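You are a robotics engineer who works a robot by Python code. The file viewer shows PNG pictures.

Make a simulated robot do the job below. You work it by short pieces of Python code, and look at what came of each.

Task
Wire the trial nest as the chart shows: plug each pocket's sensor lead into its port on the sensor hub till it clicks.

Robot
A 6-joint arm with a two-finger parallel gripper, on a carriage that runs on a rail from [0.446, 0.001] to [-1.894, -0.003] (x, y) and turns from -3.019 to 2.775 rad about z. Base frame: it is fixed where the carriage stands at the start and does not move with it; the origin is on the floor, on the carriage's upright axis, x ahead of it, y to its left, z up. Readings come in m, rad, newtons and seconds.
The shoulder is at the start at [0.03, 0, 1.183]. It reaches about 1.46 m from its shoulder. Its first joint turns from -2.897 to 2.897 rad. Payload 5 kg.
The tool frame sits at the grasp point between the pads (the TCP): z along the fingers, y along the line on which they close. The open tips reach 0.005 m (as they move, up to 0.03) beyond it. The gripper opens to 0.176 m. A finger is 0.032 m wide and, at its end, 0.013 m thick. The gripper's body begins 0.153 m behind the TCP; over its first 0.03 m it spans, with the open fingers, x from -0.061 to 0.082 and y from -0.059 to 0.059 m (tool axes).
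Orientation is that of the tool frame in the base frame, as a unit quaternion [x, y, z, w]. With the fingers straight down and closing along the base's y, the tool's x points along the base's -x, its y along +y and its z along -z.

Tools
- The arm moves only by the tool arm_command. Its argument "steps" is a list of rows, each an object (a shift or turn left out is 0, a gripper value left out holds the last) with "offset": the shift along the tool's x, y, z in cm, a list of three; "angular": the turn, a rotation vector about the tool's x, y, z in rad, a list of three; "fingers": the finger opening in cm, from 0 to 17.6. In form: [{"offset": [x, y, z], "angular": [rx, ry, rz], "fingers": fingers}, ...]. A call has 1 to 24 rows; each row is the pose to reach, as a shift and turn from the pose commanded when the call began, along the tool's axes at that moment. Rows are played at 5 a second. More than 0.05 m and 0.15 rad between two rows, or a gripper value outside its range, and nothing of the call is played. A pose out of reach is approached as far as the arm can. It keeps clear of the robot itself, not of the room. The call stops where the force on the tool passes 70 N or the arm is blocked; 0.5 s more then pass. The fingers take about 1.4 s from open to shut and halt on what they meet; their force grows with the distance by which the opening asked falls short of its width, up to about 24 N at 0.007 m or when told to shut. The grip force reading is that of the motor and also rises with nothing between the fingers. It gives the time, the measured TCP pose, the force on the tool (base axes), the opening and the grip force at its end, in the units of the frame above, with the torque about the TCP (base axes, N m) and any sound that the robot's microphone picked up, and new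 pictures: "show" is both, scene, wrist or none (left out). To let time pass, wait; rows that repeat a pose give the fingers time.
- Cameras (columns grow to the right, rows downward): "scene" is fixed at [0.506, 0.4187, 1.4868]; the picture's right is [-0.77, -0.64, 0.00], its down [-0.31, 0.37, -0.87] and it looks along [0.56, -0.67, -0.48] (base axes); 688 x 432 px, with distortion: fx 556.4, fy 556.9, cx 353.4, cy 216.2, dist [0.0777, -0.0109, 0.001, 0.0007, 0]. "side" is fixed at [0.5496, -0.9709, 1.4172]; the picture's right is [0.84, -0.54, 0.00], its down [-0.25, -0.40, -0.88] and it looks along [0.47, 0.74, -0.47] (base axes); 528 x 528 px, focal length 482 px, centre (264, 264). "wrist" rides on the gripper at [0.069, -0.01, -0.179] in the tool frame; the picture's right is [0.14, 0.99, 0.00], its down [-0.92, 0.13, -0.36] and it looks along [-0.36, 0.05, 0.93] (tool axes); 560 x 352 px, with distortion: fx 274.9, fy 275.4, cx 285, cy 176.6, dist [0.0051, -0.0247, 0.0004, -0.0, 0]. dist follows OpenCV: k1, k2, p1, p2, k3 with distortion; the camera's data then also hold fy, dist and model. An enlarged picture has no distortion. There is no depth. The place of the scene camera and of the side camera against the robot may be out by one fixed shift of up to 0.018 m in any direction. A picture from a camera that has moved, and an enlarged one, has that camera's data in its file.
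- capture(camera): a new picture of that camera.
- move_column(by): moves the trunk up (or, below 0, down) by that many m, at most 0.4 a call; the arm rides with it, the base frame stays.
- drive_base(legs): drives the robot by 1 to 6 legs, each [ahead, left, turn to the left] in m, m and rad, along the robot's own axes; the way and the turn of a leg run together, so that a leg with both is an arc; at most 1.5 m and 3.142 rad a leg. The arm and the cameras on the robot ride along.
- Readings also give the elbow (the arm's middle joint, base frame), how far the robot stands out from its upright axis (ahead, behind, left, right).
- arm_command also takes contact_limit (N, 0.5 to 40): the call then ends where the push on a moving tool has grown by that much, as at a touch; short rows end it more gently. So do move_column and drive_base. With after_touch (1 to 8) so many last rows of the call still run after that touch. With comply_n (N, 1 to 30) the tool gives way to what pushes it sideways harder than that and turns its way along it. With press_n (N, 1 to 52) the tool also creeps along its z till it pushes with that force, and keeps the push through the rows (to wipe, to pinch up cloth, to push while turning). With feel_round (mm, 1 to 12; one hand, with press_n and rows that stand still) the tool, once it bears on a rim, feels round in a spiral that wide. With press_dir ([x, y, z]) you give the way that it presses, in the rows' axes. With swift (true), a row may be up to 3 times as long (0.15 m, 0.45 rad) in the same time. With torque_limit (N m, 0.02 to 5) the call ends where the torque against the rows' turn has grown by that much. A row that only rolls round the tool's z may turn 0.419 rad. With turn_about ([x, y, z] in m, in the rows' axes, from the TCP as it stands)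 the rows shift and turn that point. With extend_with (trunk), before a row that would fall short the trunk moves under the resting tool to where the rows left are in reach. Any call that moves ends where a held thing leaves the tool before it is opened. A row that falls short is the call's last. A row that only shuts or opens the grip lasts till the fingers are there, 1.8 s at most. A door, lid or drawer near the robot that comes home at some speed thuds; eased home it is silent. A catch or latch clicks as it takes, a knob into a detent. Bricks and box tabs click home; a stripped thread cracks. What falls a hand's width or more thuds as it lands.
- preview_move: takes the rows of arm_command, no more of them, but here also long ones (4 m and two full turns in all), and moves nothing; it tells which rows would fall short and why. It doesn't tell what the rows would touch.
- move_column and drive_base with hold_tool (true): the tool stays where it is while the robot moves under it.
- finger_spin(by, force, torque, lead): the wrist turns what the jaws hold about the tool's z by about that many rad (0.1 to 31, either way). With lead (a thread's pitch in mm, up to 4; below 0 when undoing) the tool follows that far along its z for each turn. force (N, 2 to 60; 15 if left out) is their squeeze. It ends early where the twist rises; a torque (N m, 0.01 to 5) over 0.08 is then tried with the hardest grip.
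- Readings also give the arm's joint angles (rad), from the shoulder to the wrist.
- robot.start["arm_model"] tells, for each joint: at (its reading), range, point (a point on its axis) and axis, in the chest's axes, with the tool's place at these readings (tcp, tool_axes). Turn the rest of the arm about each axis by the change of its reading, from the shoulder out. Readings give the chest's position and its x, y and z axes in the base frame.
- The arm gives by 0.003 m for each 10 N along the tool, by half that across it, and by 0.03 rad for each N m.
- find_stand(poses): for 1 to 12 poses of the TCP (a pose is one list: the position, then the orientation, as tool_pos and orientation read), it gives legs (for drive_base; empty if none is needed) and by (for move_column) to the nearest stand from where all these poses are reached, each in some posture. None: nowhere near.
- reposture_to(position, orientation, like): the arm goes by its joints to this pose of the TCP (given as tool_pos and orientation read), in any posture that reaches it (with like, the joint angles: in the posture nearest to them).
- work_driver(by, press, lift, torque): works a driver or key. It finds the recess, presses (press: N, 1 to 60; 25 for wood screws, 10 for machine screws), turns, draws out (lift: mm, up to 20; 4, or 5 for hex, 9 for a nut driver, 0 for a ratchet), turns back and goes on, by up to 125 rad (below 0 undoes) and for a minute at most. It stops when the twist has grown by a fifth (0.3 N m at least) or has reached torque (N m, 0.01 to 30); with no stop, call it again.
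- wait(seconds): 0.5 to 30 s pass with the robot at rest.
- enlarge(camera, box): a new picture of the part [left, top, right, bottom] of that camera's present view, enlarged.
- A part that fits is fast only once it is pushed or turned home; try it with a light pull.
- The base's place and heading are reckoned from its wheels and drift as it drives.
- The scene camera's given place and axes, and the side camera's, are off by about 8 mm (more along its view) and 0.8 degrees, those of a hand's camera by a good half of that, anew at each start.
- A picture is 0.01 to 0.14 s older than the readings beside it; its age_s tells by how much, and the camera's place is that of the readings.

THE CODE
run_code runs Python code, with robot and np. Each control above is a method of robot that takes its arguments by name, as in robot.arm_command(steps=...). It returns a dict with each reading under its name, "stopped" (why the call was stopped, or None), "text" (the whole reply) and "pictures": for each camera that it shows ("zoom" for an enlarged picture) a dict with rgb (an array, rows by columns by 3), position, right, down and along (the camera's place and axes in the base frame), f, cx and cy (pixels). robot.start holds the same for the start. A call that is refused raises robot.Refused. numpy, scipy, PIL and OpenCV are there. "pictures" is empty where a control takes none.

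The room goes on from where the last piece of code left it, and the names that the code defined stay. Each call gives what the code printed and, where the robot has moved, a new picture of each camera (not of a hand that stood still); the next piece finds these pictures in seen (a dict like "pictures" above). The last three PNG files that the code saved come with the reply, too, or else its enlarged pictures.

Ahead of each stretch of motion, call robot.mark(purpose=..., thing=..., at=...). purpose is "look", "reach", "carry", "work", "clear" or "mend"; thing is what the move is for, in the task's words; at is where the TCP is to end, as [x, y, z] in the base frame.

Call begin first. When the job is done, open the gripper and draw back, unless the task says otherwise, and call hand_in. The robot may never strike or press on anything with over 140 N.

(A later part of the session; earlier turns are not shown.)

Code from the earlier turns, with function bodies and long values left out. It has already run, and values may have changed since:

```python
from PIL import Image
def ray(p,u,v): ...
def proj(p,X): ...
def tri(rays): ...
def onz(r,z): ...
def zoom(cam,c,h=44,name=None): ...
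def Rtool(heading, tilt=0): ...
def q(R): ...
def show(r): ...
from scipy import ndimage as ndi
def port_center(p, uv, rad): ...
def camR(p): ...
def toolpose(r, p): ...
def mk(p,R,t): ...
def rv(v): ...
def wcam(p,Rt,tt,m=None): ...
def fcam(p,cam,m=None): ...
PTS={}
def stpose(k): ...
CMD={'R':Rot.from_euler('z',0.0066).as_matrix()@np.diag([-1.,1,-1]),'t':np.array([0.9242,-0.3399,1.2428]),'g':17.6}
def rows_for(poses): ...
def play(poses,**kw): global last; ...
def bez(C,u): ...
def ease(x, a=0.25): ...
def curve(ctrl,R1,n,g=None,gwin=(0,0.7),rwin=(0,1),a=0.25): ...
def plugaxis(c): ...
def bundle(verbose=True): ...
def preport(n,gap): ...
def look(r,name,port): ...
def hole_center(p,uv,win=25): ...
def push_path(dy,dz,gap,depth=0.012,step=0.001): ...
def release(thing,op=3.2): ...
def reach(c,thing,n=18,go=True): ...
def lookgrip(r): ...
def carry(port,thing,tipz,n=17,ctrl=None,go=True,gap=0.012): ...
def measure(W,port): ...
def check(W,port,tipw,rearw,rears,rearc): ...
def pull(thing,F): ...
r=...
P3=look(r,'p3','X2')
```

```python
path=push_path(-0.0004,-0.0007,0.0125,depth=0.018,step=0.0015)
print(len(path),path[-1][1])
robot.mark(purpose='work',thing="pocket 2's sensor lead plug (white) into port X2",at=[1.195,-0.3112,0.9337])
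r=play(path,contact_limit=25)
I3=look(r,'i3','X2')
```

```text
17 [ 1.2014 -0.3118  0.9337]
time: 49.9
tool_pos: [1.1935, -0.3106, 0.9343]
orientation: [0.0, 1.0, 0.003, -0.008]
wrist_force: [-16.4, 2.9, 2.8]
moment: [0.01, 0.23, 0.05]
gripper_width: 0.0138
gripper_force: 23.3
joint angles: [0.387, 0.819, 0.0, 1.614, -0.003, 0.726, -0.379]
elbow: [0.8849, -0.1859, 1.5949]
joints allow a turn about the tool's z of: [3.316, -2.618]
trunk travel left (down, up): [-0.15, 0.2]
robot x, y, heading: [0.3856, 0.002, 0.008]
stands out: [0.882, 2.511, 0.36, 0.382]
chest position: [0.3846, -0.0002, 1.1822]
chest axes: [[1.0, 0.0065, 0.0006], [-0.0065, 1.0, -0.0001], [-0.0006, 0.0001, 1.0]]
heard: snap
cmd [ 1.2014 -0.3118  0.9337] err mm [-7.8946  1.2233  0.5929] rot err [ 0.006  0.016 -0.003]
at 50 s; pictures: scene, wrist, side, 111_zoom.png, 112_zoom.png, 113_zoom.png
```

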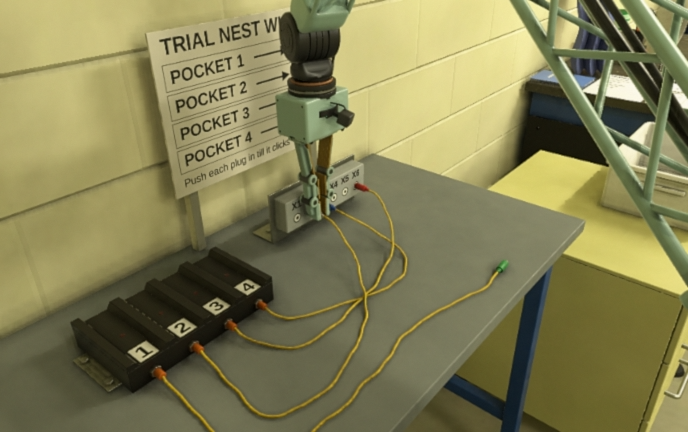

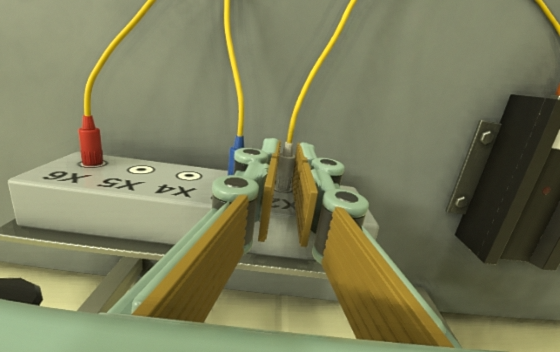

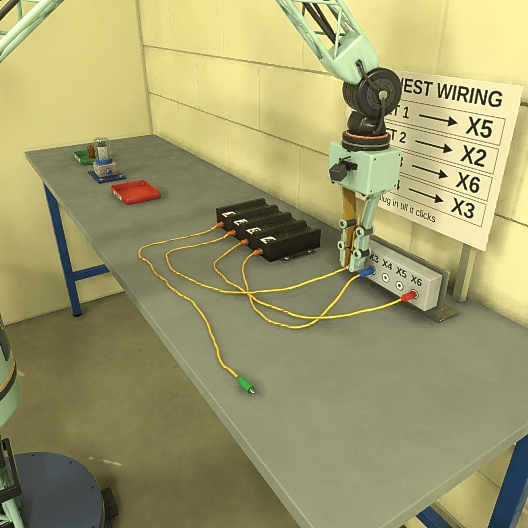

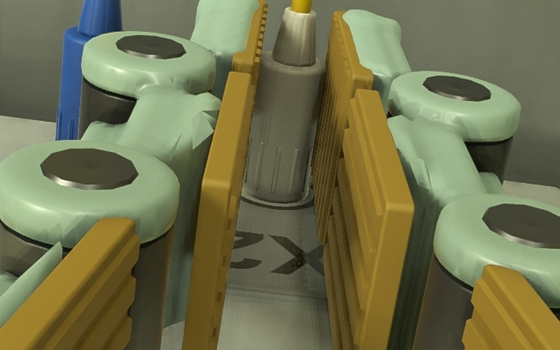

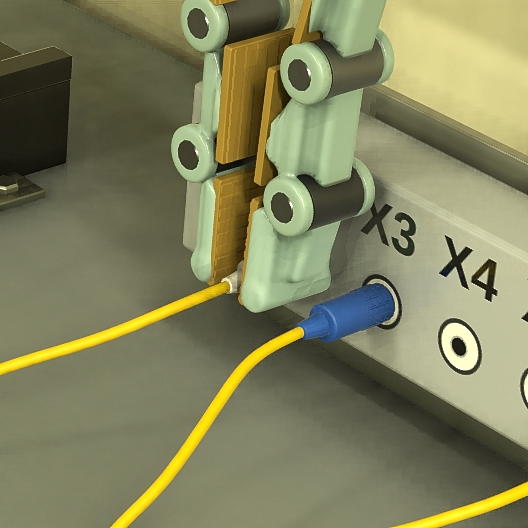

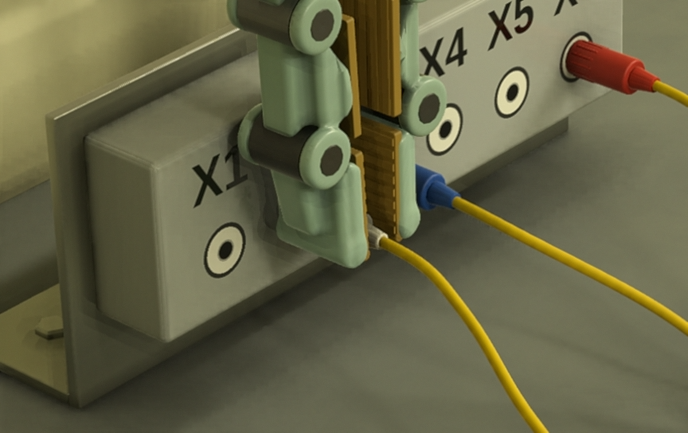

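```python
r,zz=pull("pocket 2's sensor lead plug (white): light pull check in X2",16.4)
zp=robot.enlarge(camera='side',box=[225,350,425,430])['pictures']['zoom']
```

```text
time: 51.2
tool_pos: [1.1932, -0.3106, 0.934]
orientation: [-0.001, 1.0, 0.002, -0.002]
wrist_force: [3.0, 1.5, 0.1]
mean force: [2.32, 1.57, -0.17]
moment: [0.02, -0.01, 0.04]
gripper_width: 0.0138
gripper_force: 23.6
joint angles: [0.389, 0.812, 0.0, 1.63, 0.002, 0.705, -0.386]
elbow: [0.8818, -0.185, 1.5975]
joints allow a turn about the tool's z of: [3.316, -2.618]
trunk travel left (down, up): [-0.15, 0.2]
robot x, y, heading: [0.3858, 0.002, 0.008]
stands out: [0.877, 2.511, 0.36, 0.382]
chest position: [0.3869, 0.0006, 1.1826]
chest axes: [[1.0, 0.0069, -0.0001], [-0.0069, 1.0, -0.0001], [0.0001, 0.0001, 1.0]]
cmd [ 1.1931 -0.3118  0.9337] err mm [0.1319 1.2482 0.2929] rot err [ 0.004  0.004 -0.001]
at 51 s; pictures: scene, wrist, side, 116_zoom.png, 117_zoom.png
```

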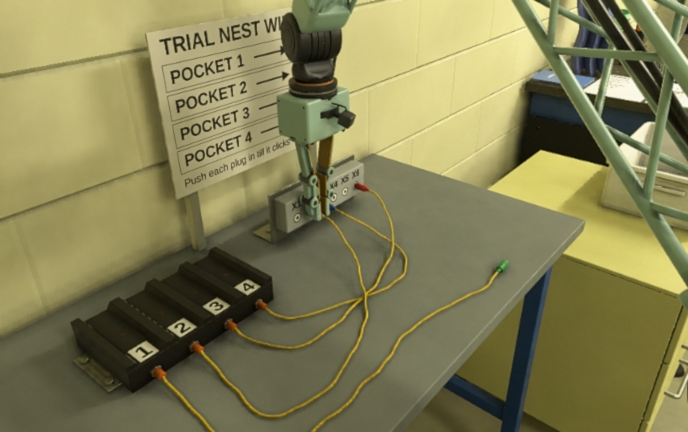

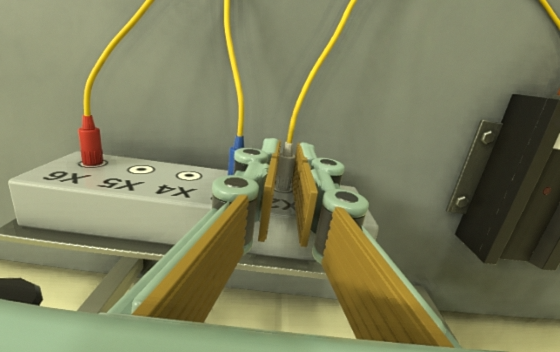

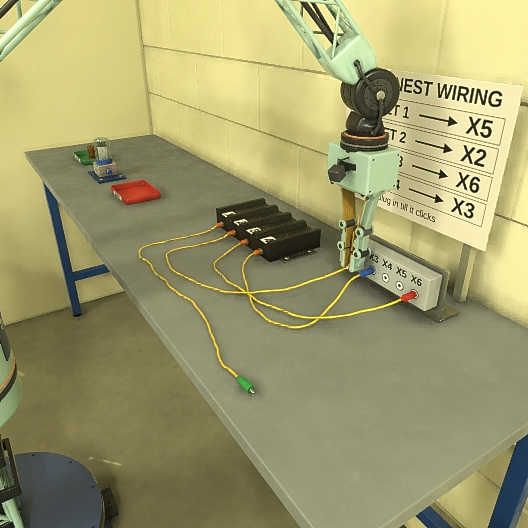

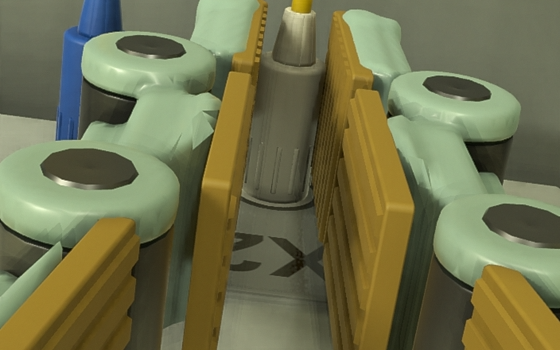

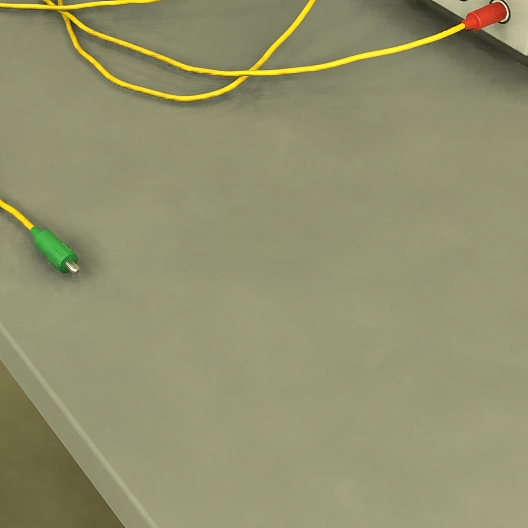

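```python
r=release("pocket 2's sensor lead plug (white) in X2",op=2.3)
r=reach('green',"pocket 1's sensor lead plug (green)",n=18)
G4=lookgrip(r)
```

```text
max step 0.013 m, 0.000 rad
time: 52.9
tool_pos: [1.1853, -0.3135, 0.9703]
orientation: [-0.001, 1.0, 0.002, -0.001]
wrist_force: [0.0, -0.8, 0.7]
moment: [-0.05, -0.02, -0.02]
gripper_width: 0.0226
gripper_force: 0.1
joint angles: [0.394, 0.764, 0.0, 1.641, 0.003, 0.738, -0.391]
elbow: [0.8603, -0.1821, 1.6212]
joints allow a turn about the tool's z of: [3.316, -2.618]
trunk travel left (down, up): [-0.15, 0.2]
robot x, y, heading: [0.3857, 0.002, 0.008]
stands out: [0.867, 2.511, 0.36, 0.382]
chest position: [0.3867, 0.0006, 1.1826]
chest axes: [[1.0, 0.0067, 0.0], [-0.0067, 1.0, 0.0], [0.0, 0.0, 1.0]]
cmd [ 1.1851 -0.3118  0.9687] err mm [ 0.2319 -1.6518  1.5929] rot err [ 0.004  0.002 -0.001]
max step 0.033 m, 0.133 rad
[[ 1.1821 -0.312   0.9709]
 [ 1.1725 -0.3136  0.976 ]
 [ 1.1558 -0.3179  0.9823]
 [ 1.1321 -0.3255  0.9887]
 [ 1.1023 -0.3362  0.9944]
 [ 1.0716 -0.348   0.9983]
 [ 1.0409 -0.3602  1.0007]
 [ 1.0103 -0.3728  1.0015]
 [ 0.9798 -0.3856  1.0006]
 [ 0.9495 -0.3985  0.9976]
 [ 0.9197 -0.4115  0.9917]
 [ 0.8909 -0.4241  0.9814]
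 [ 0.8653 -0.4355  0.9642]
 [ 0.8483 -0.4431  0.9383]
 [ 0.8427 -0.4457  0.9133]
 [ 0.8417 -0.4461  0.895 ]
 [ 0.8416 -0.4462  0.884 ]
 [ 0.8416 -0.4462  0.8803]]
every row is in reach
time: 57.6
tool_pos: [0.8402, -0.445, 0.8806]
orientation: [0.679, 0.734, 0.0, 0.0]
wrist_force: [0.1, 0.5, -0.4]
moment: [0.01, -0.03, -0.01]
gripper_width: 0.0136
gripper_force: 22.8
joint angles: [0.819, 0.691, 0.0, 2.183, 0.003, 0.269, 0.681]
elbow: [0.7245, -0.3219, 1.6561]
joints allow a turn about the tool's z of: [2.269, -3.665]
trunk travel left (down, up): [-0.15, 0.2]
robot x, y, heading: [0.3857, 0.002, 0.008]
stands out: [0.52, 2.511, 0.36, 0.519]
chest position: [0.3867, 0.0006, 1.1826]
chest axes: [[1.0, 0.0067, 0.0], [-0.0067, 1.0, 0.0], [0.0, 0.0, 1.0]]
cmd [ 0.8416 -0.4462  0.8803] err mm [-1.3893  1.1896  0.3   ] rot err [0.     0.     0.0029]
tip expected px wrist [269.3581 227.0758] side [330.7897 337.3502] scene [379.7249 185.5246]
rear expected px wrist [302.8041   7.1805] side [230.9781 239.5304] scene [322.7415 253.9448]
at 58 s; pictures: scene, wrist, side, 123_zoom.png, 124_zoom.png, 125_zoom.png
```

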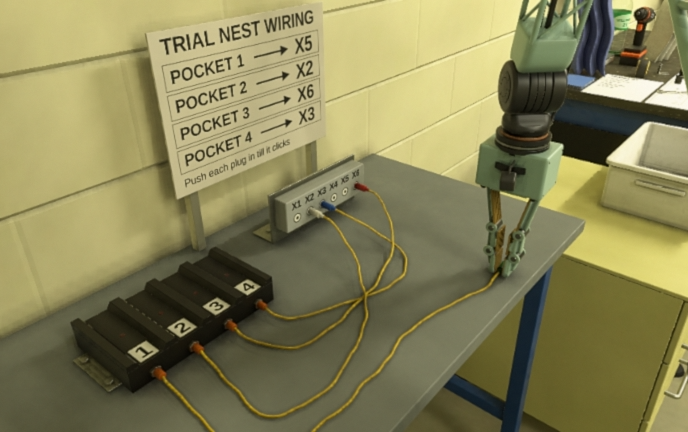

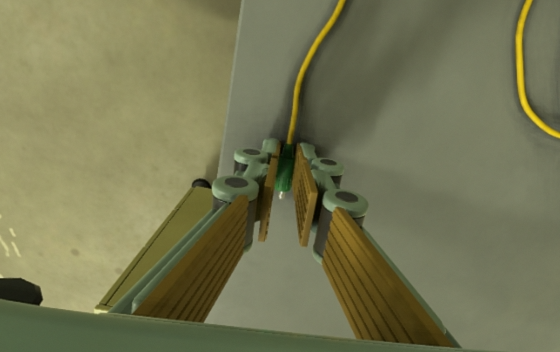

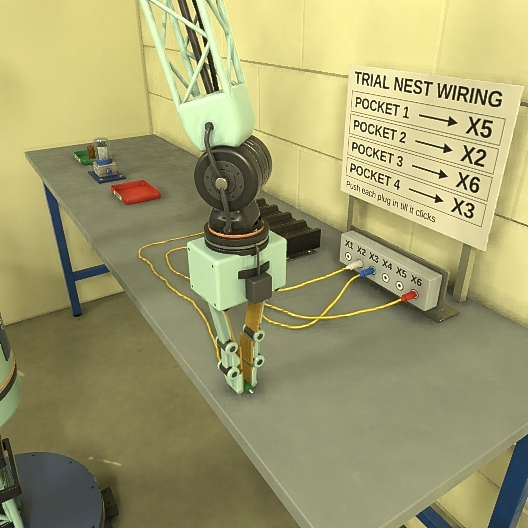

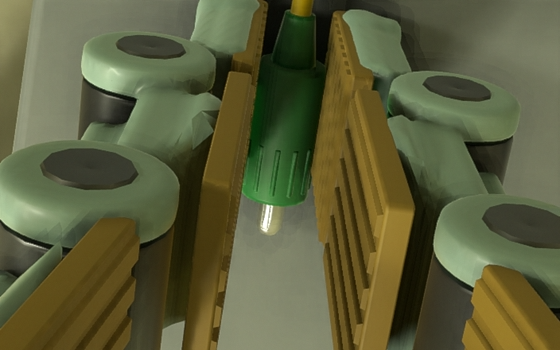

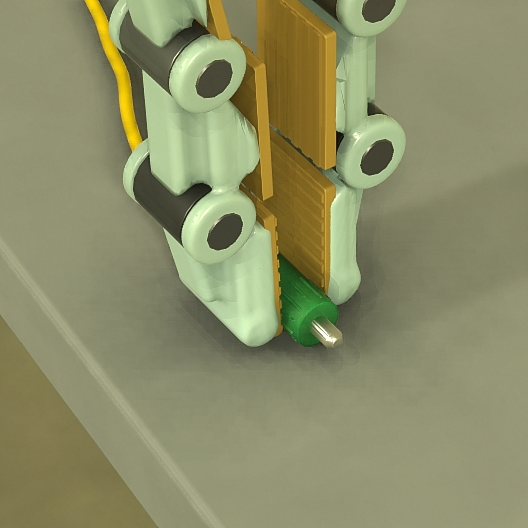

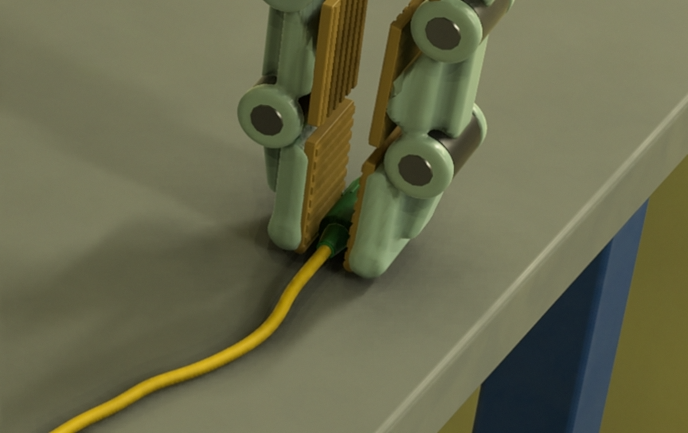

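```python
zs=robot.enlarge(camera='side',box=[290,230,430,370])['pictures']['zoom']
zc=robot.enlarge(camera='scene',box=[290,170,450,280])['pictures']['zoom']
def ymask(p):
    a=p['rgb'].astype(int);return (a[...,0]>140)&(a[...,1]>110)&(a[...,2]<0.45*a[...,1])
ms,mc=ymask(zs),ymask(zc);ps,pc=fcam(zs,'side'),fcam(zc,'scene')
ds=ndi.distance_transform_edt(ms);dc=ndi.distance_transform_edt(mc)
for x in np.arange(1.17,1.03,-0.015):
    Y,Zz=np.meshgrid(np.arange(-0.48,-0.37,0.001),np.arange(0.85,0.92,0.001));best=[]
    for y,z in zip(Y.ravel(),Zz.ravel()):
        u=proj(ps,[x,y,z]);v=proj(pc,[x,y,z])
        if 0<=u[0]<527 and 0<=u[1]<527 and 0<=v[0]<687 and 0<=v[1]<432:
            sc=min(ds[int(round(u[1])),int(round(u[0]))],dc[int(round(v[1])),int(round(v[0]))])
            if sc>0: best.append((sc,y,z))
    best.sort(reverse=True);print(round(x,3),np.array(best[:2]).round(4).tolist())
path=carry('X5','x',0.0245,n=18,gap=0.014,go=False,ctrl=lambda t0,pre:[t0+[0,0,0.15],pre+[-0.13,0.0,0.13],pre+[-0.035,0,0.035]])
```

```text
1.17 [[2.8284, -0.406, 0.861], [2.2361, -0.407, 0.861]]
1.155 [[3.0, -0.404, 0.862], [2.8284, -0.405, 0.861]]
1.14 [[3.1623, -0.402, 0.862], [2.8284, -0.401, 0.863]]
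1.125 [[2.8284, -0.399, 0.862], [2.2361, -0.398, 0.862]]
1.11 [[2.8284, -0.396, 0.861], [2.8284, -0.436, 0.892]]
1.095 [[2.8284, -0.391, 0.862], [2.8284, -0.426, 0.887]]
1.08 [[3.0, -0.414, 0.882], [3.0, -0.414, 0.881]]
1.065 [[3.0, -0.393, 0.895], [3.0, -0.398, 0.875]]
1.05 [[3.1623, -0.38, 0.867], [3.1623, -0.38, 0.866]]
1.035 [[2.2361, -0.378, 0.86], [2.0, -0.371, 0.867]]
max step 0.031 m, 0.121 rad
[[ 0.8416 -0.4462  0.8838]
 [ 0.8423 -0.4461  0.8943]
 [ 0.8451 -0.4458  0.9115]
 [ 0.853  -0.445   0.9347]
 [ 0.8692 -0.4435  0.9605]
 [ 0.892  -0.4414  0.982 ]
 [ 0.9192 -0.439   0.9976]
 [ 0.949  -0.4365  1.0074]
 [ 0.9801 -0.4341  1.0119]
 [ 1.0115 -0.4319  1.0116]
 [ 1.0425 -0.4299  1.0068]
 [ 1.0727 -0.4282  0.9979]
 [ 1.1015 -0.4269  0.9852]
 [ 1.1277 -0.426   0.9695]
 [ 1.1472 -0.4256  0.9547]
 [ 1.1603 -0.4255  0.9431]
 [ 1.1678 -0.4255  0.9357]
 [ 1.1703 -0.4255  0.9333]]
every row is in reach
at 58 s; pictures: scene, wrist, side, 127_zoom.png, 128_zoom.png
```

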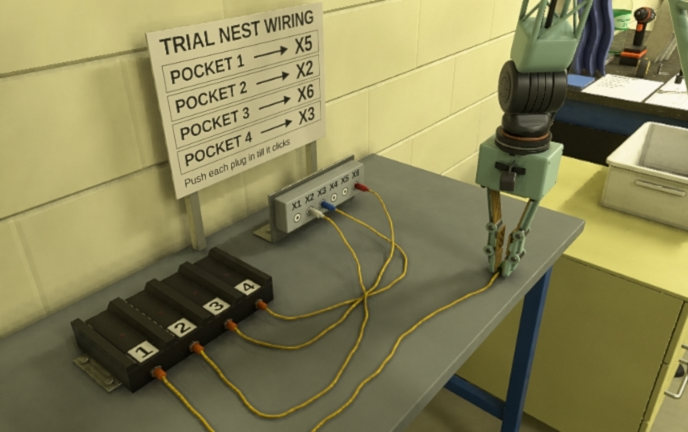

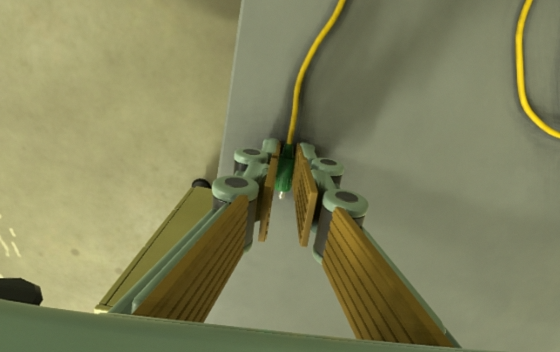

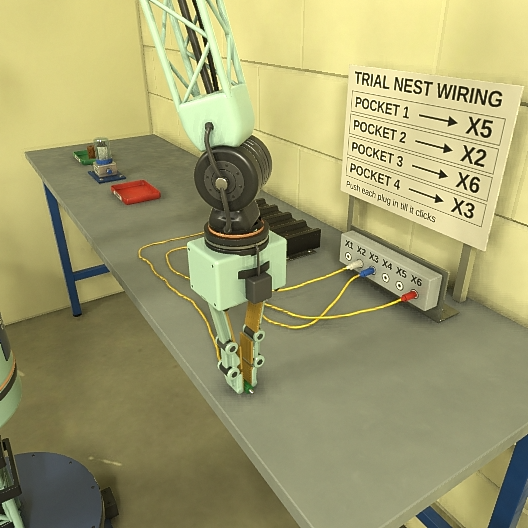

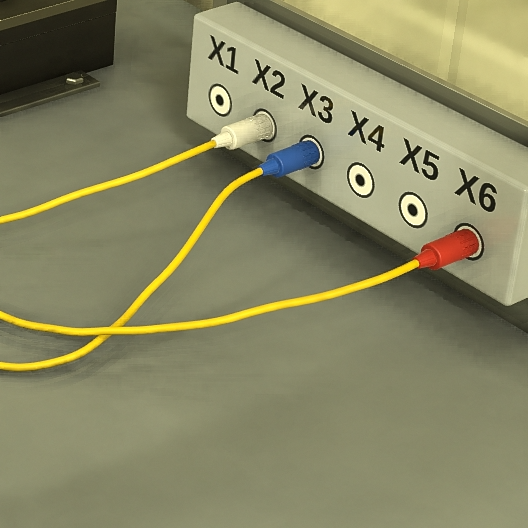

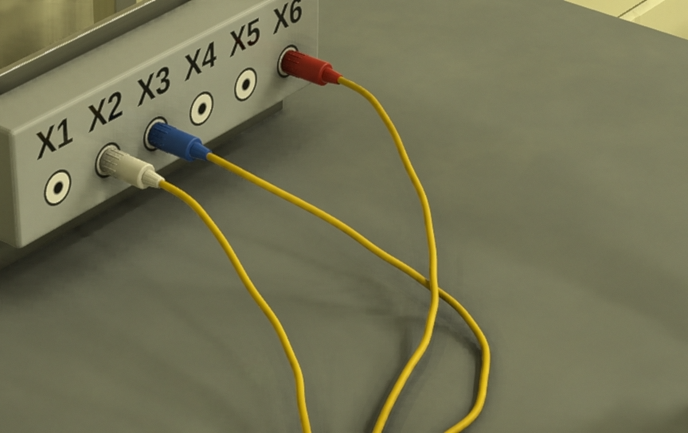

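```python
r=carry('X5',"pocket 1's sensor lead plug (green) to port X5",0.0245,n=18,gap=0.014,ctrl=lambda t0,pre:[t0+[0,0,0.15],pre+[-0.13,0.0,0.13],pre+[-0.04,0,0.025]])
P4=look(r,'p4','X5')
measure(P4,'X5')
```

```text
max step 0.031 m, 0.121 rad
[[ 0.8416 -0.4462  0.8838]
 [ 0.8422 -0.4461  0.8942]
 [ 0.845  -0.4458  0.9113]
 [ 0.8528 -0.4451  0.9343]
 [ 0.8688 -0.4435  0.96  ]
 [ 0.8915 -0.4414  0.9813]
 [ 0.9185 -0.439   0.9967]
 [ 0.9482 -0.4365  1.0061]
 [ 0.9791 -0.4341  1.0101]
 [ 1.0102 -0.4319  1.0091]
 [ 1.0409 -0.4299  1.0036]
 [ 1.0706 -0.4282  0.9942]
 [ 1.0991 -0.4269  0.9812]
 [ 1.1252 -0.426   0.9657]
 [ 1.1451 -0.4256  0.9517]
 [ 1.1589 -0.4255  0.9413]
 [ 1.1674 -0.4255  0.9352]
 [ 1.1703 -0.4255  0.9333]]
every row is in reach
time: 61.5
tool_pos: [1.1686, -0.4236, 0.9336]
orientation: [0.0, 1.0, 0.0, 0.001]
wrist_force: [-0.1, -0.3, -0.3]
moment: [0.0, 0.05, 0.01]
gripper_width: 0.014
gripper_force: 23.5
joint angles: [0.522, 0.84, 0.0, 1.559, 0.0, 0.744, -0.513]
elbow: [0.863, -0.2515, 1.581]
joints allow a turn about the tool's z of: [3.491, -2.443]
trunk travel left (down, up): [-0.15, 0.2]
robot x, y, heading: [0.3857, 0.002, 0.008]
stands out: [0.852, 2.511, 0.36, 0.498]
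chest position: [0.3868, 0.0005, 1.1826]
chest axes: [[1.0, 0.0066, -0.0001], [-0.0066, 1.0, 0.0], [0.0001, 0.0, 1.0]]
cmd [ 1.1703 -0.4255  0.9333] err mm [-1.6935  1.8783  0.3396] rot err [ 0.    -0.002 -0.003]
pred px [252.738  295.4241] seen [255.6147 293.4703] 353 | port in tool: by pose [-0.0476 -0.0013  0.0249] by ray at port height [-0.0471 -0.0008  0.0249]
tip expected px wrist [269.3581 227.0758] side [269.2374 266.4017] scene [337.0936 219.4746]
rear expected px wrist [302.8041   7.1805] side [162.5786 306.3884] scene [438.33 257.01]
at 62 s; pictures: scene, wrist, side, 134_zoom.png, 135_zoom.png, 136_zoom.png
```

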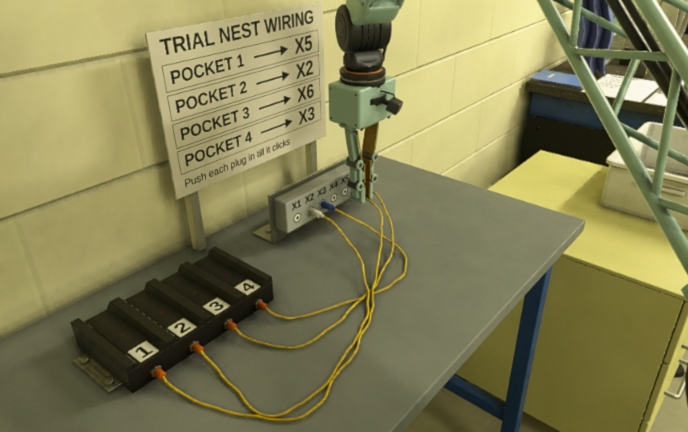

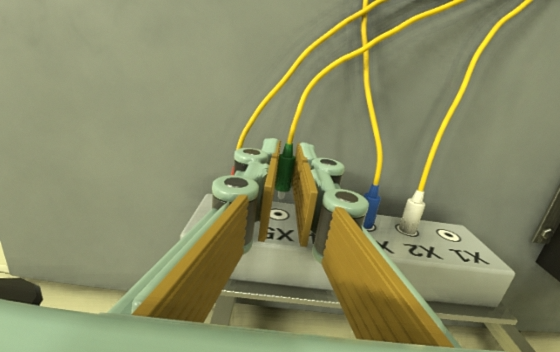

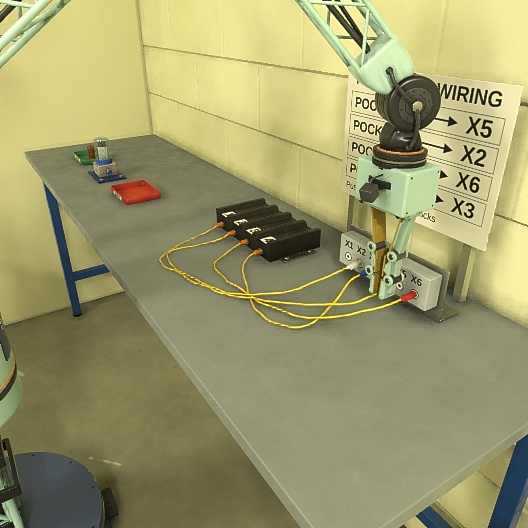

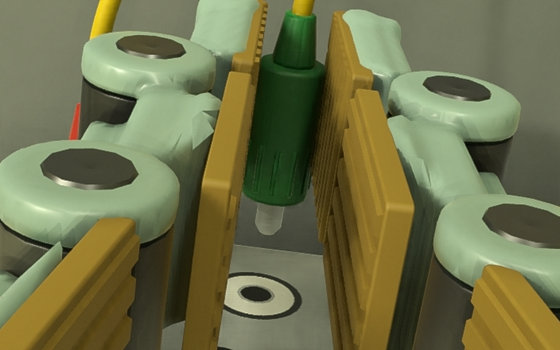

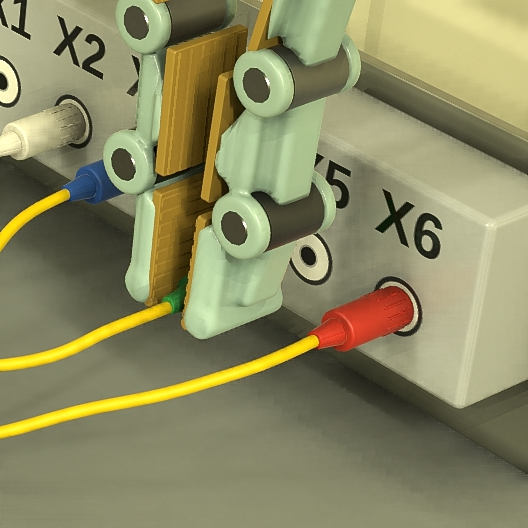

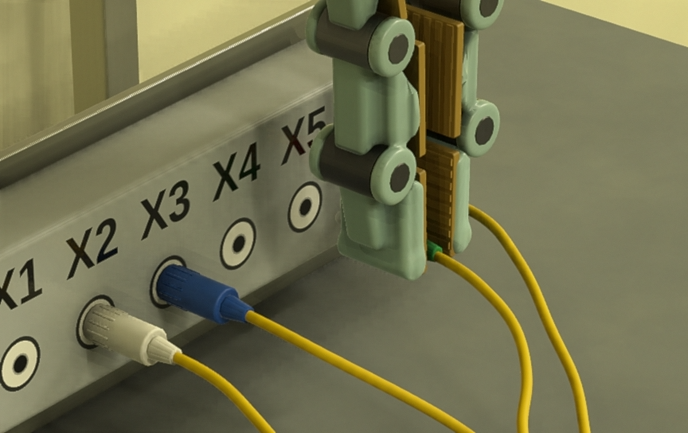

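```python
check(P4,'X5',(267,235),(301,15),(168,305),(437,255.5))
Image.fromarray(P4['side']['rgb']).crop((130,260,230,350)).resize((800,720),Image.BICUBIC).save('a.png')
Image.fromarray(P4['scene']['rgb']).crop((380,210,480,300)).resize((800,720),Image.BICUBIC).save('b.png')
```

```text
rear (fixed cams) - port [-63.2213   0.6229   1.1677] [0.3, 0.3] in tool [ 0.0156 -0.0007  0.0237]
tip in tool [-0.0324 -0.0003  0.024 ]
rear in tool [ 0.0154 -0.0001  0.024 ]
at 62 s; pictures: a.png, b.png
```

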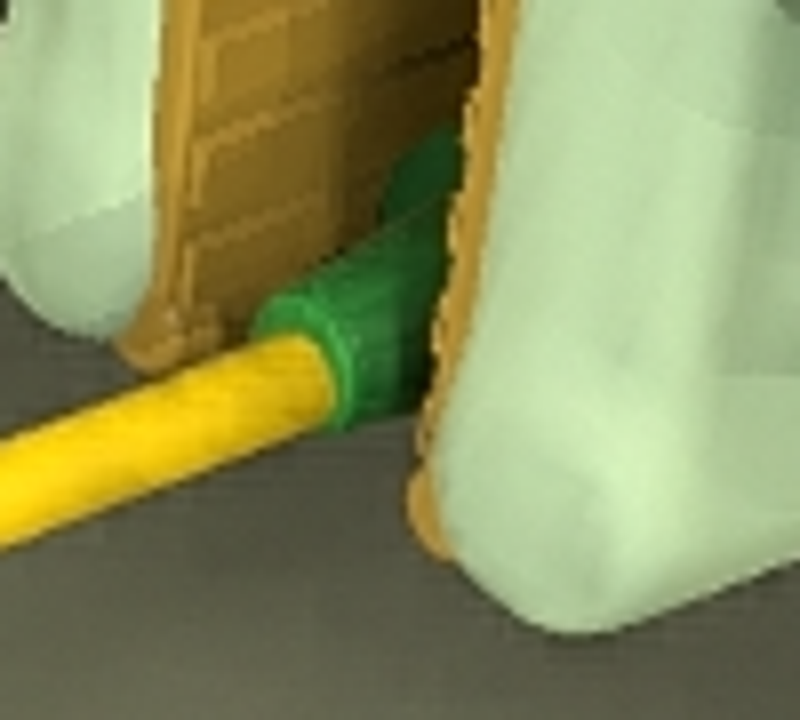

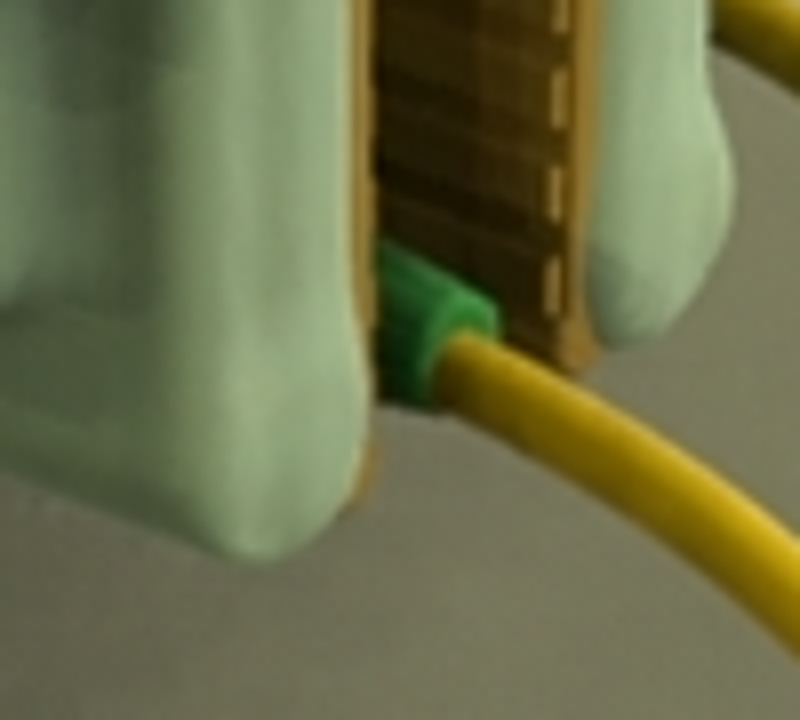

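```python
path=push_path(-0.0004,0.0010,0.0147,depth=0.018,step=0.0015)
print(len(path),path[-1][1])
robot.mark(purpose='work',thing="pocket 1's sensor lead plug (green) into port X5",at=[1.194,-0.425,0.933])
r=play(path,contact_limit=25)
I4=look(r,'i4','X5')
```

```text
17 [ 1.203  -0.4258  0.9323]
time: 65.1
tool_pos: [1.1953, -0.4256, 0.9325]
orientation: [-0.001, 1.0, 0.0, -0.008]
wrist_force: [-22.7, 0.8, 4.6]
moment: [0.05, 0.42, -0.05]
gripper_width: 0.0136
gripper_force: 24.0
joint angles: [0.504, 0.876, 0.0, 1.477, -0.009, 0.805, -0.496]
elbow: [0.8811, -0.2538, 1.5608]
joints allow a turn about the tool's z of: [3.491, -2.443]
trunk travel left (down, up): [-0.15, 0.2]
robot x, y, heading: [0.3855, 0.002, 0.008]
stands out: [0.882, 2.51, 0.36, 0.498]
chest position: [0.3843, 0.0013, 1.183]
chest axes: [[1.0, 0.0062, 0.001], [-0.0062, 1.0, -0.0001], [-0.001, 0.0001, 1.0]]
heard: snap
cmd [ 1.203  -0.4258  0.9323] err mm [-7.6946  0.1802  0.2396] rot err [-0.     0.016 -0.001]
at 65 s; pictures: scene, wrist, side, 140_zoom.png, 141_zoom.png, 142_zoom.png
```

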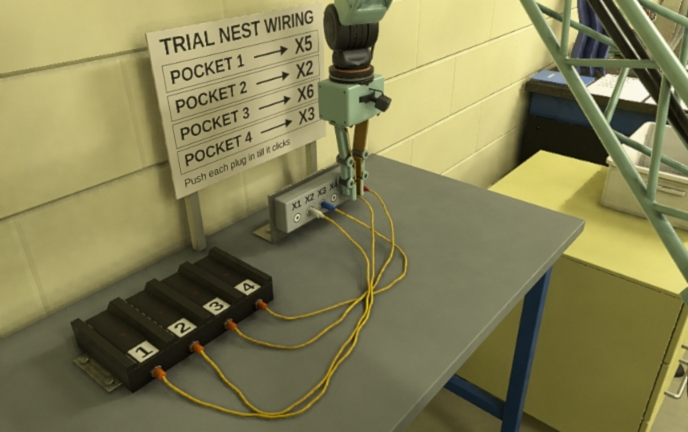

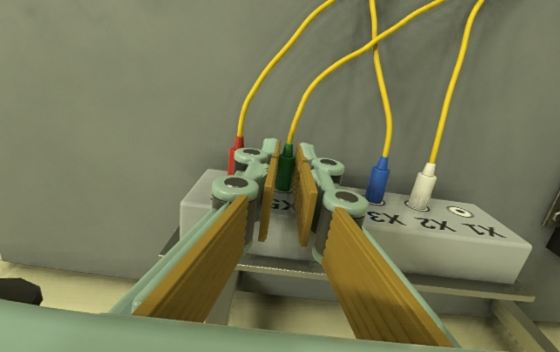

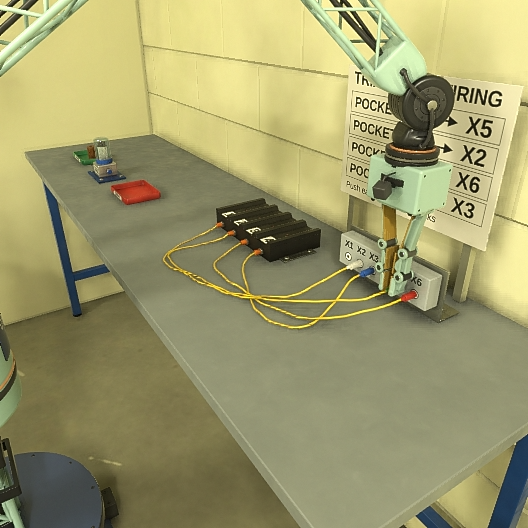

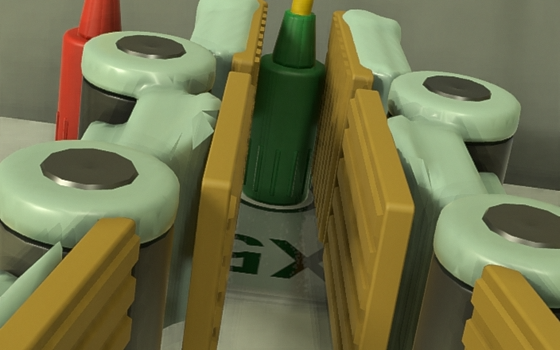

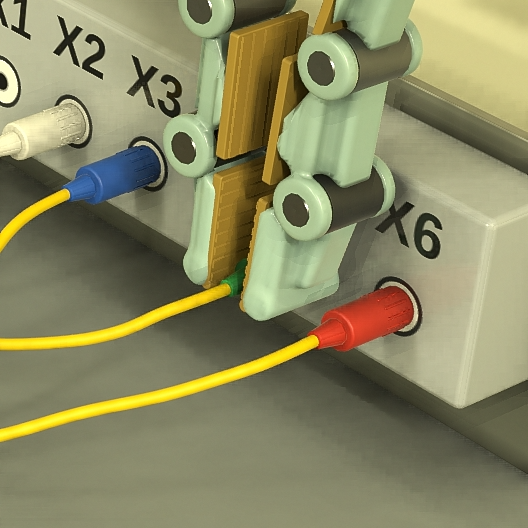

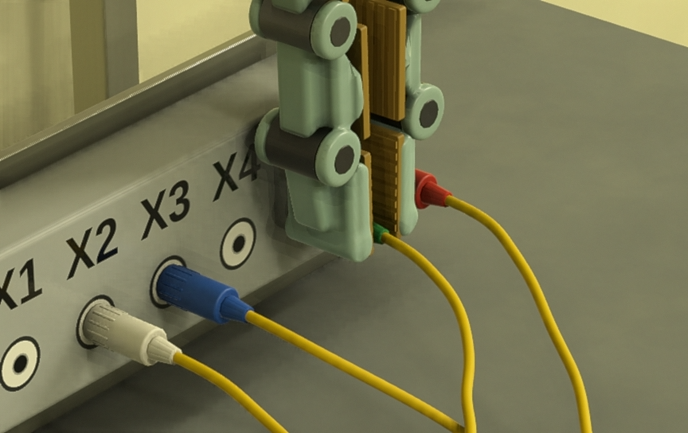

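```python
r,zz=pull("pocket 1's sensor lead plug (green): light pull check in X5",22.0)
```

```text
time: 66.4
tool_pos: [1.1937, -0.4253, 0.932]
orientation: [-0.002, 1.0, -0.001, 0.003]
wrist_force: [7.5, -0.3, -2.2]
mean force: [6.11, -1.68, -1.17]
moment: [-0.03, -0.07, -0.08]
gripper_width: 0.0136
gripper_force: 23.8
joint angles: [0.508, 0.866, 0.0, 1.501, 0.0, 0.768, -0.508]
elbow: [0.8749, -0.2505, 1.5734]
joints allow a turn about the tool's z of: [3.491, -2.443]
trunk travel left (down, up): [-0.15, 0.2]
robot x, y, heading: [0.3858, 0.002, 0.008]
stands out: [0.875, 2.511, 0.36, 0.498]
chest position: [0.3869, 0.0008, 1.1832]
chest axes: [[1.0, 0.0069, -0.0003], [-0.0069, 1.0, 0.0001], [0.0003, -0.0001, 1.0]]
cmd [ 1.1924 -0.4258  0.9323] err mm [ 1.3176  0.512  -0.2604] rot err [-0.002 -0.006  0.001]
at 66 s; pictures: scene, wrist, side, 145_zoom.png
```

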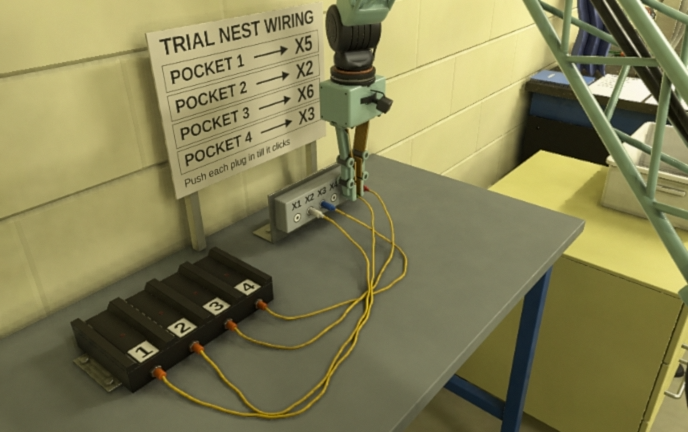

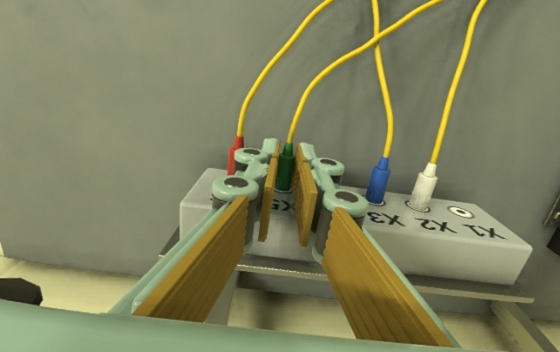

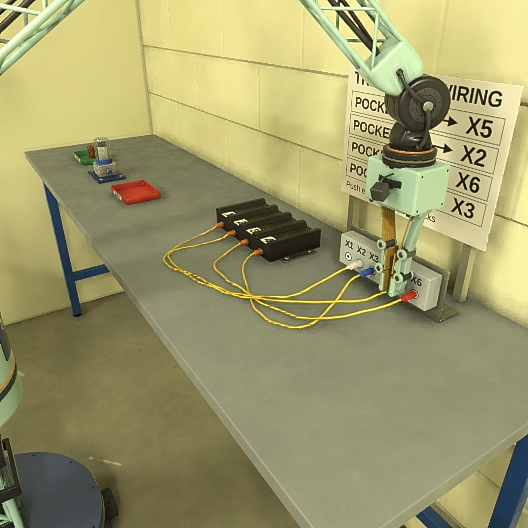

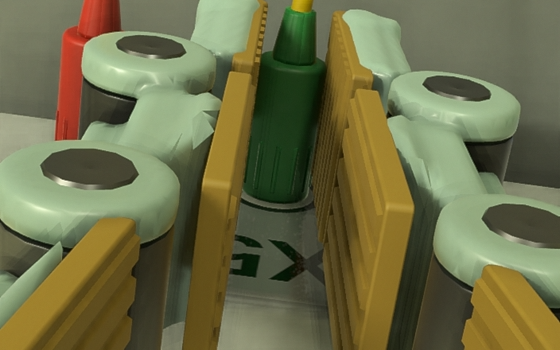

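```python
R=CMD['R'];t0=CMD['t'].copy();t1=np.array([1.04,-0.425,1.13])
robot.mark(purpose='clear',thing="pocket 1's sensor lead plug (green) in X5, and the sensor hub",at=t1.tolist())
CMD['g']=2.3
path=[(R,t0,2.3)]+curve([t0+[0,0,0.10],t0+[-0.04,0,0.15],t1],R,12,g=17.6,gwin=(0.36,1.0),a=0.3)
print(np.array([np.r_[p[1],p[2]] for p in path]))
r=play(path)
F={}
F['side']=robot.enlarge(camera='side',box=[335,225,440,330])['pictures']['zoom']
F['scene']=robot.enlarge(camera='scene',box=[280,160,400,236])['pictures']['zoom']
full=robot.capture(camera='wrist')['pictures']['wrist'];pose=toolpose(r,full)
F['wrist']=zoom('wrist',proj(wcam(full,*pose),PTS['X4']+[-0.015,0,0]),44)
```

```text
max step 0.032 m, 0.000 rad
[[ 1.1924 -0.4258  0.9323  2.3   ]
 [ 1.1924 -0.4258  0.9367  2.3   ]
 [ 1.1919 -0.4258  0.9501  2.3   ]
 [ 1.1898 -0.4258  0.9723  2.3   ]
 [ 1.1834 -0.4258  1.002   2.3   ]
 [ 1.171  -0.4258  1.0316  3.6547]
 [ 1.1525 -0.4257  1.0578  5.6469]
 [ 1.1293 -0.4256  1.0799  7.6391]
 [ 1.103  -0.4254  1.0983  9.6312]
 [ 1.0764 -0.4253  1.1131 11.6234]
 [ 1.0563 -0.4251  1.1228 13.6156]
 [ 1.0441 -0.425   1.1282 15.6078]
 [ 1.04   -0.425   1.13   17.6   ]]
time: 70.3
tool_pos: [1.0383, -0.4238, 1.1311]
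orientation: [-0.003, 1.0, -0.002, 0.002]
wrist_force: [0.7, 0.1, 0.0]
moment: [-0.02, 0.06, 0.01]
gripper_width: 0.1754
gripper_force: 0.1
joint angles: [0.606, 0.515, 0.0, 1.738, 0.0, 0.885, -0.606]
elbow: [0.7136, -0.2001, 1.726]
joints allow a turn about the tool's z of: [3.491, -2.269]
trunk travel left (down, up): [-0.15, 0.2]
robot x, y, heading: [0.3857, 0.002, 0.008]
stands out: [0.72, 2.511, 0.36, 0.549]
chest position: [0.3866, 0.0009, 1.1832]
chest axes: [[1.0, 0.0067, -0.0001], [-0.0067, 1.0, -0.0001], [0.0001, 0.0001, 1.0]]
cmd [ 1.04  -0.425  1.13 ] err mm [-1.7  1.2  1.1] rot err [-0.004 -0.004  0.003]
at 70 s; pictures: scene, wrist, side, 148_zoom.png, 149_zoom.png, 151_zoom.png
```

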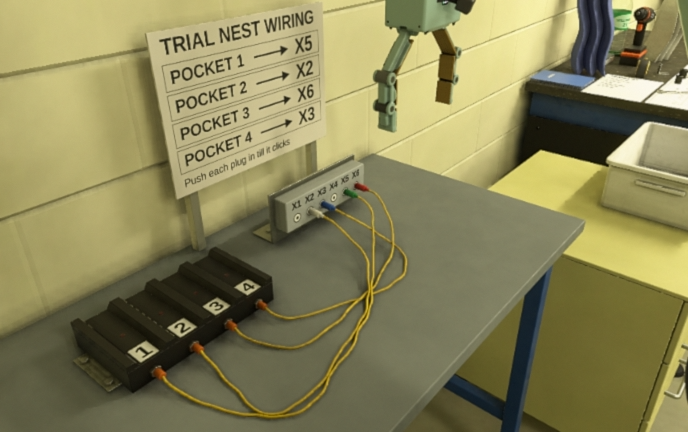

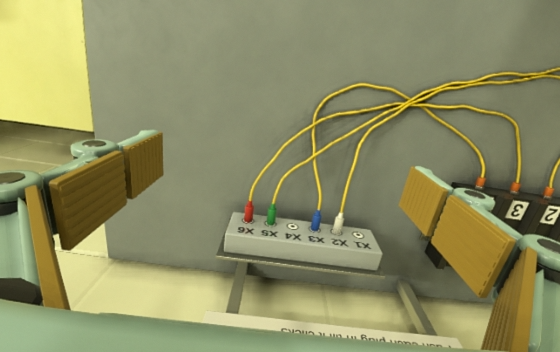

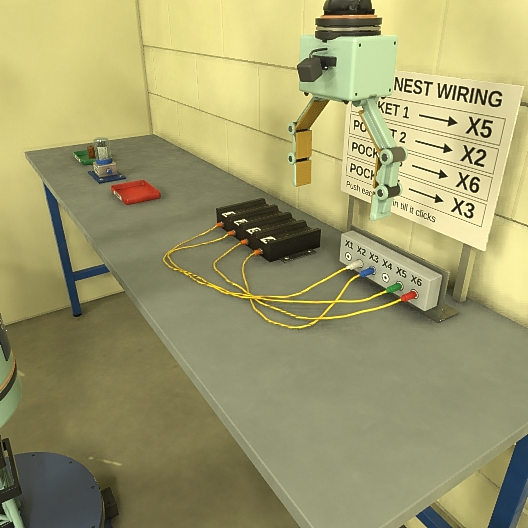

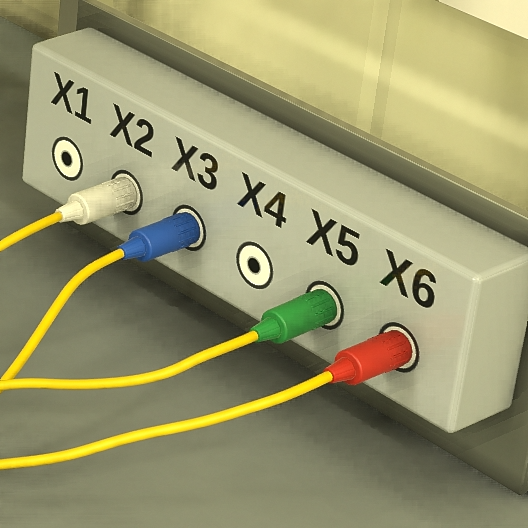

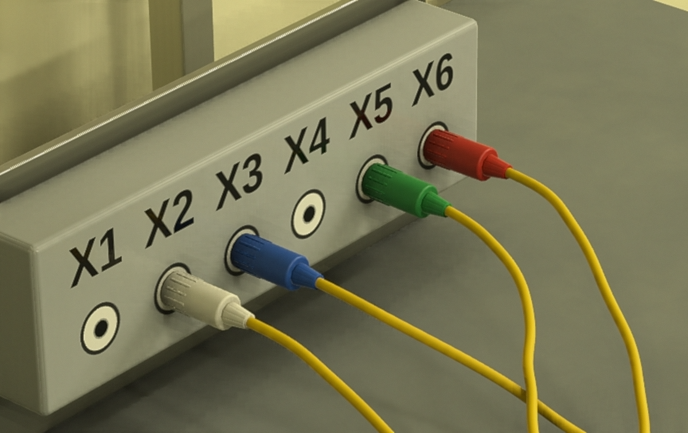

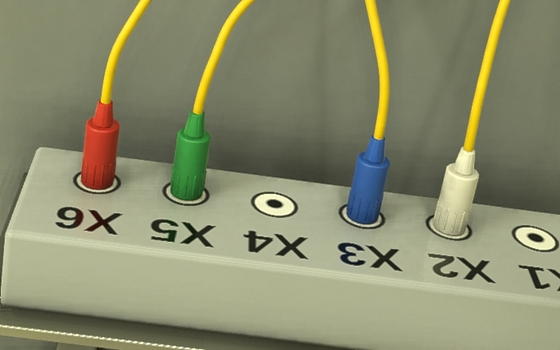

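```python
def rear_px(p,guess,r=9):
    # end of the yellow lead where it enters the plug
    return np.array(guess,float)
D={'X2':((61,214),(248,320),(468,150)),'X3':((123,251),(318,282),(378,138)),'X5':((255,335),(446,210),(198,113)),'X6':((330,376),(508,172),(106,102))}
for n,(a_,b_,c_) in D.items():
    X,e=tri([ray(fcam(F['side'],'side'),*a_),ray(fcam(F['scene'],'scene'),*b_)])
    print(n,((X-PTS[n])*1000).round(1),e)
z1=zoom('wrist',proj(wcam(full,*pose),(PTS['X5']+PTS['X6'])/2+[-0.012,0,0]),22)
z2=zoom('wrist',proj(wcam(full,*pose),(PTS['X2']+PTS['X3'])/2+[-0.012,0,0]),22)
```

```text
X2 [-37.1  -0.3  -0.1] [0.2, 0.2]
X3 [-37.3  -0.5  -0.4] [0.6, 0.6]
X5 [-37.5  -0.1  -1.6] [0.1, 0.1]
X6 [-37.5  -0.7  -0.2] [0.1, 0.1]
at 70 s; pictures: 153_zoom.png, 154_zoom.png
```

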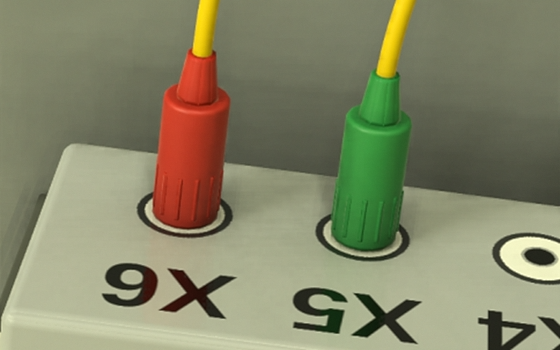

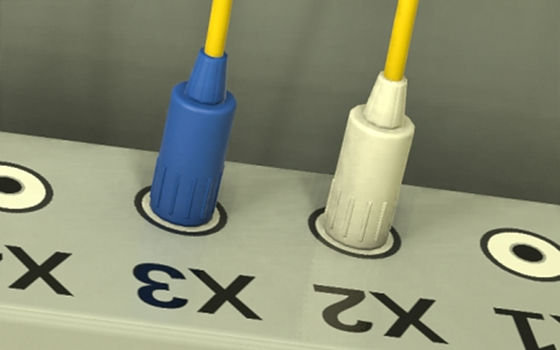

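Request:
hand_in()

```text
Handed in.
```

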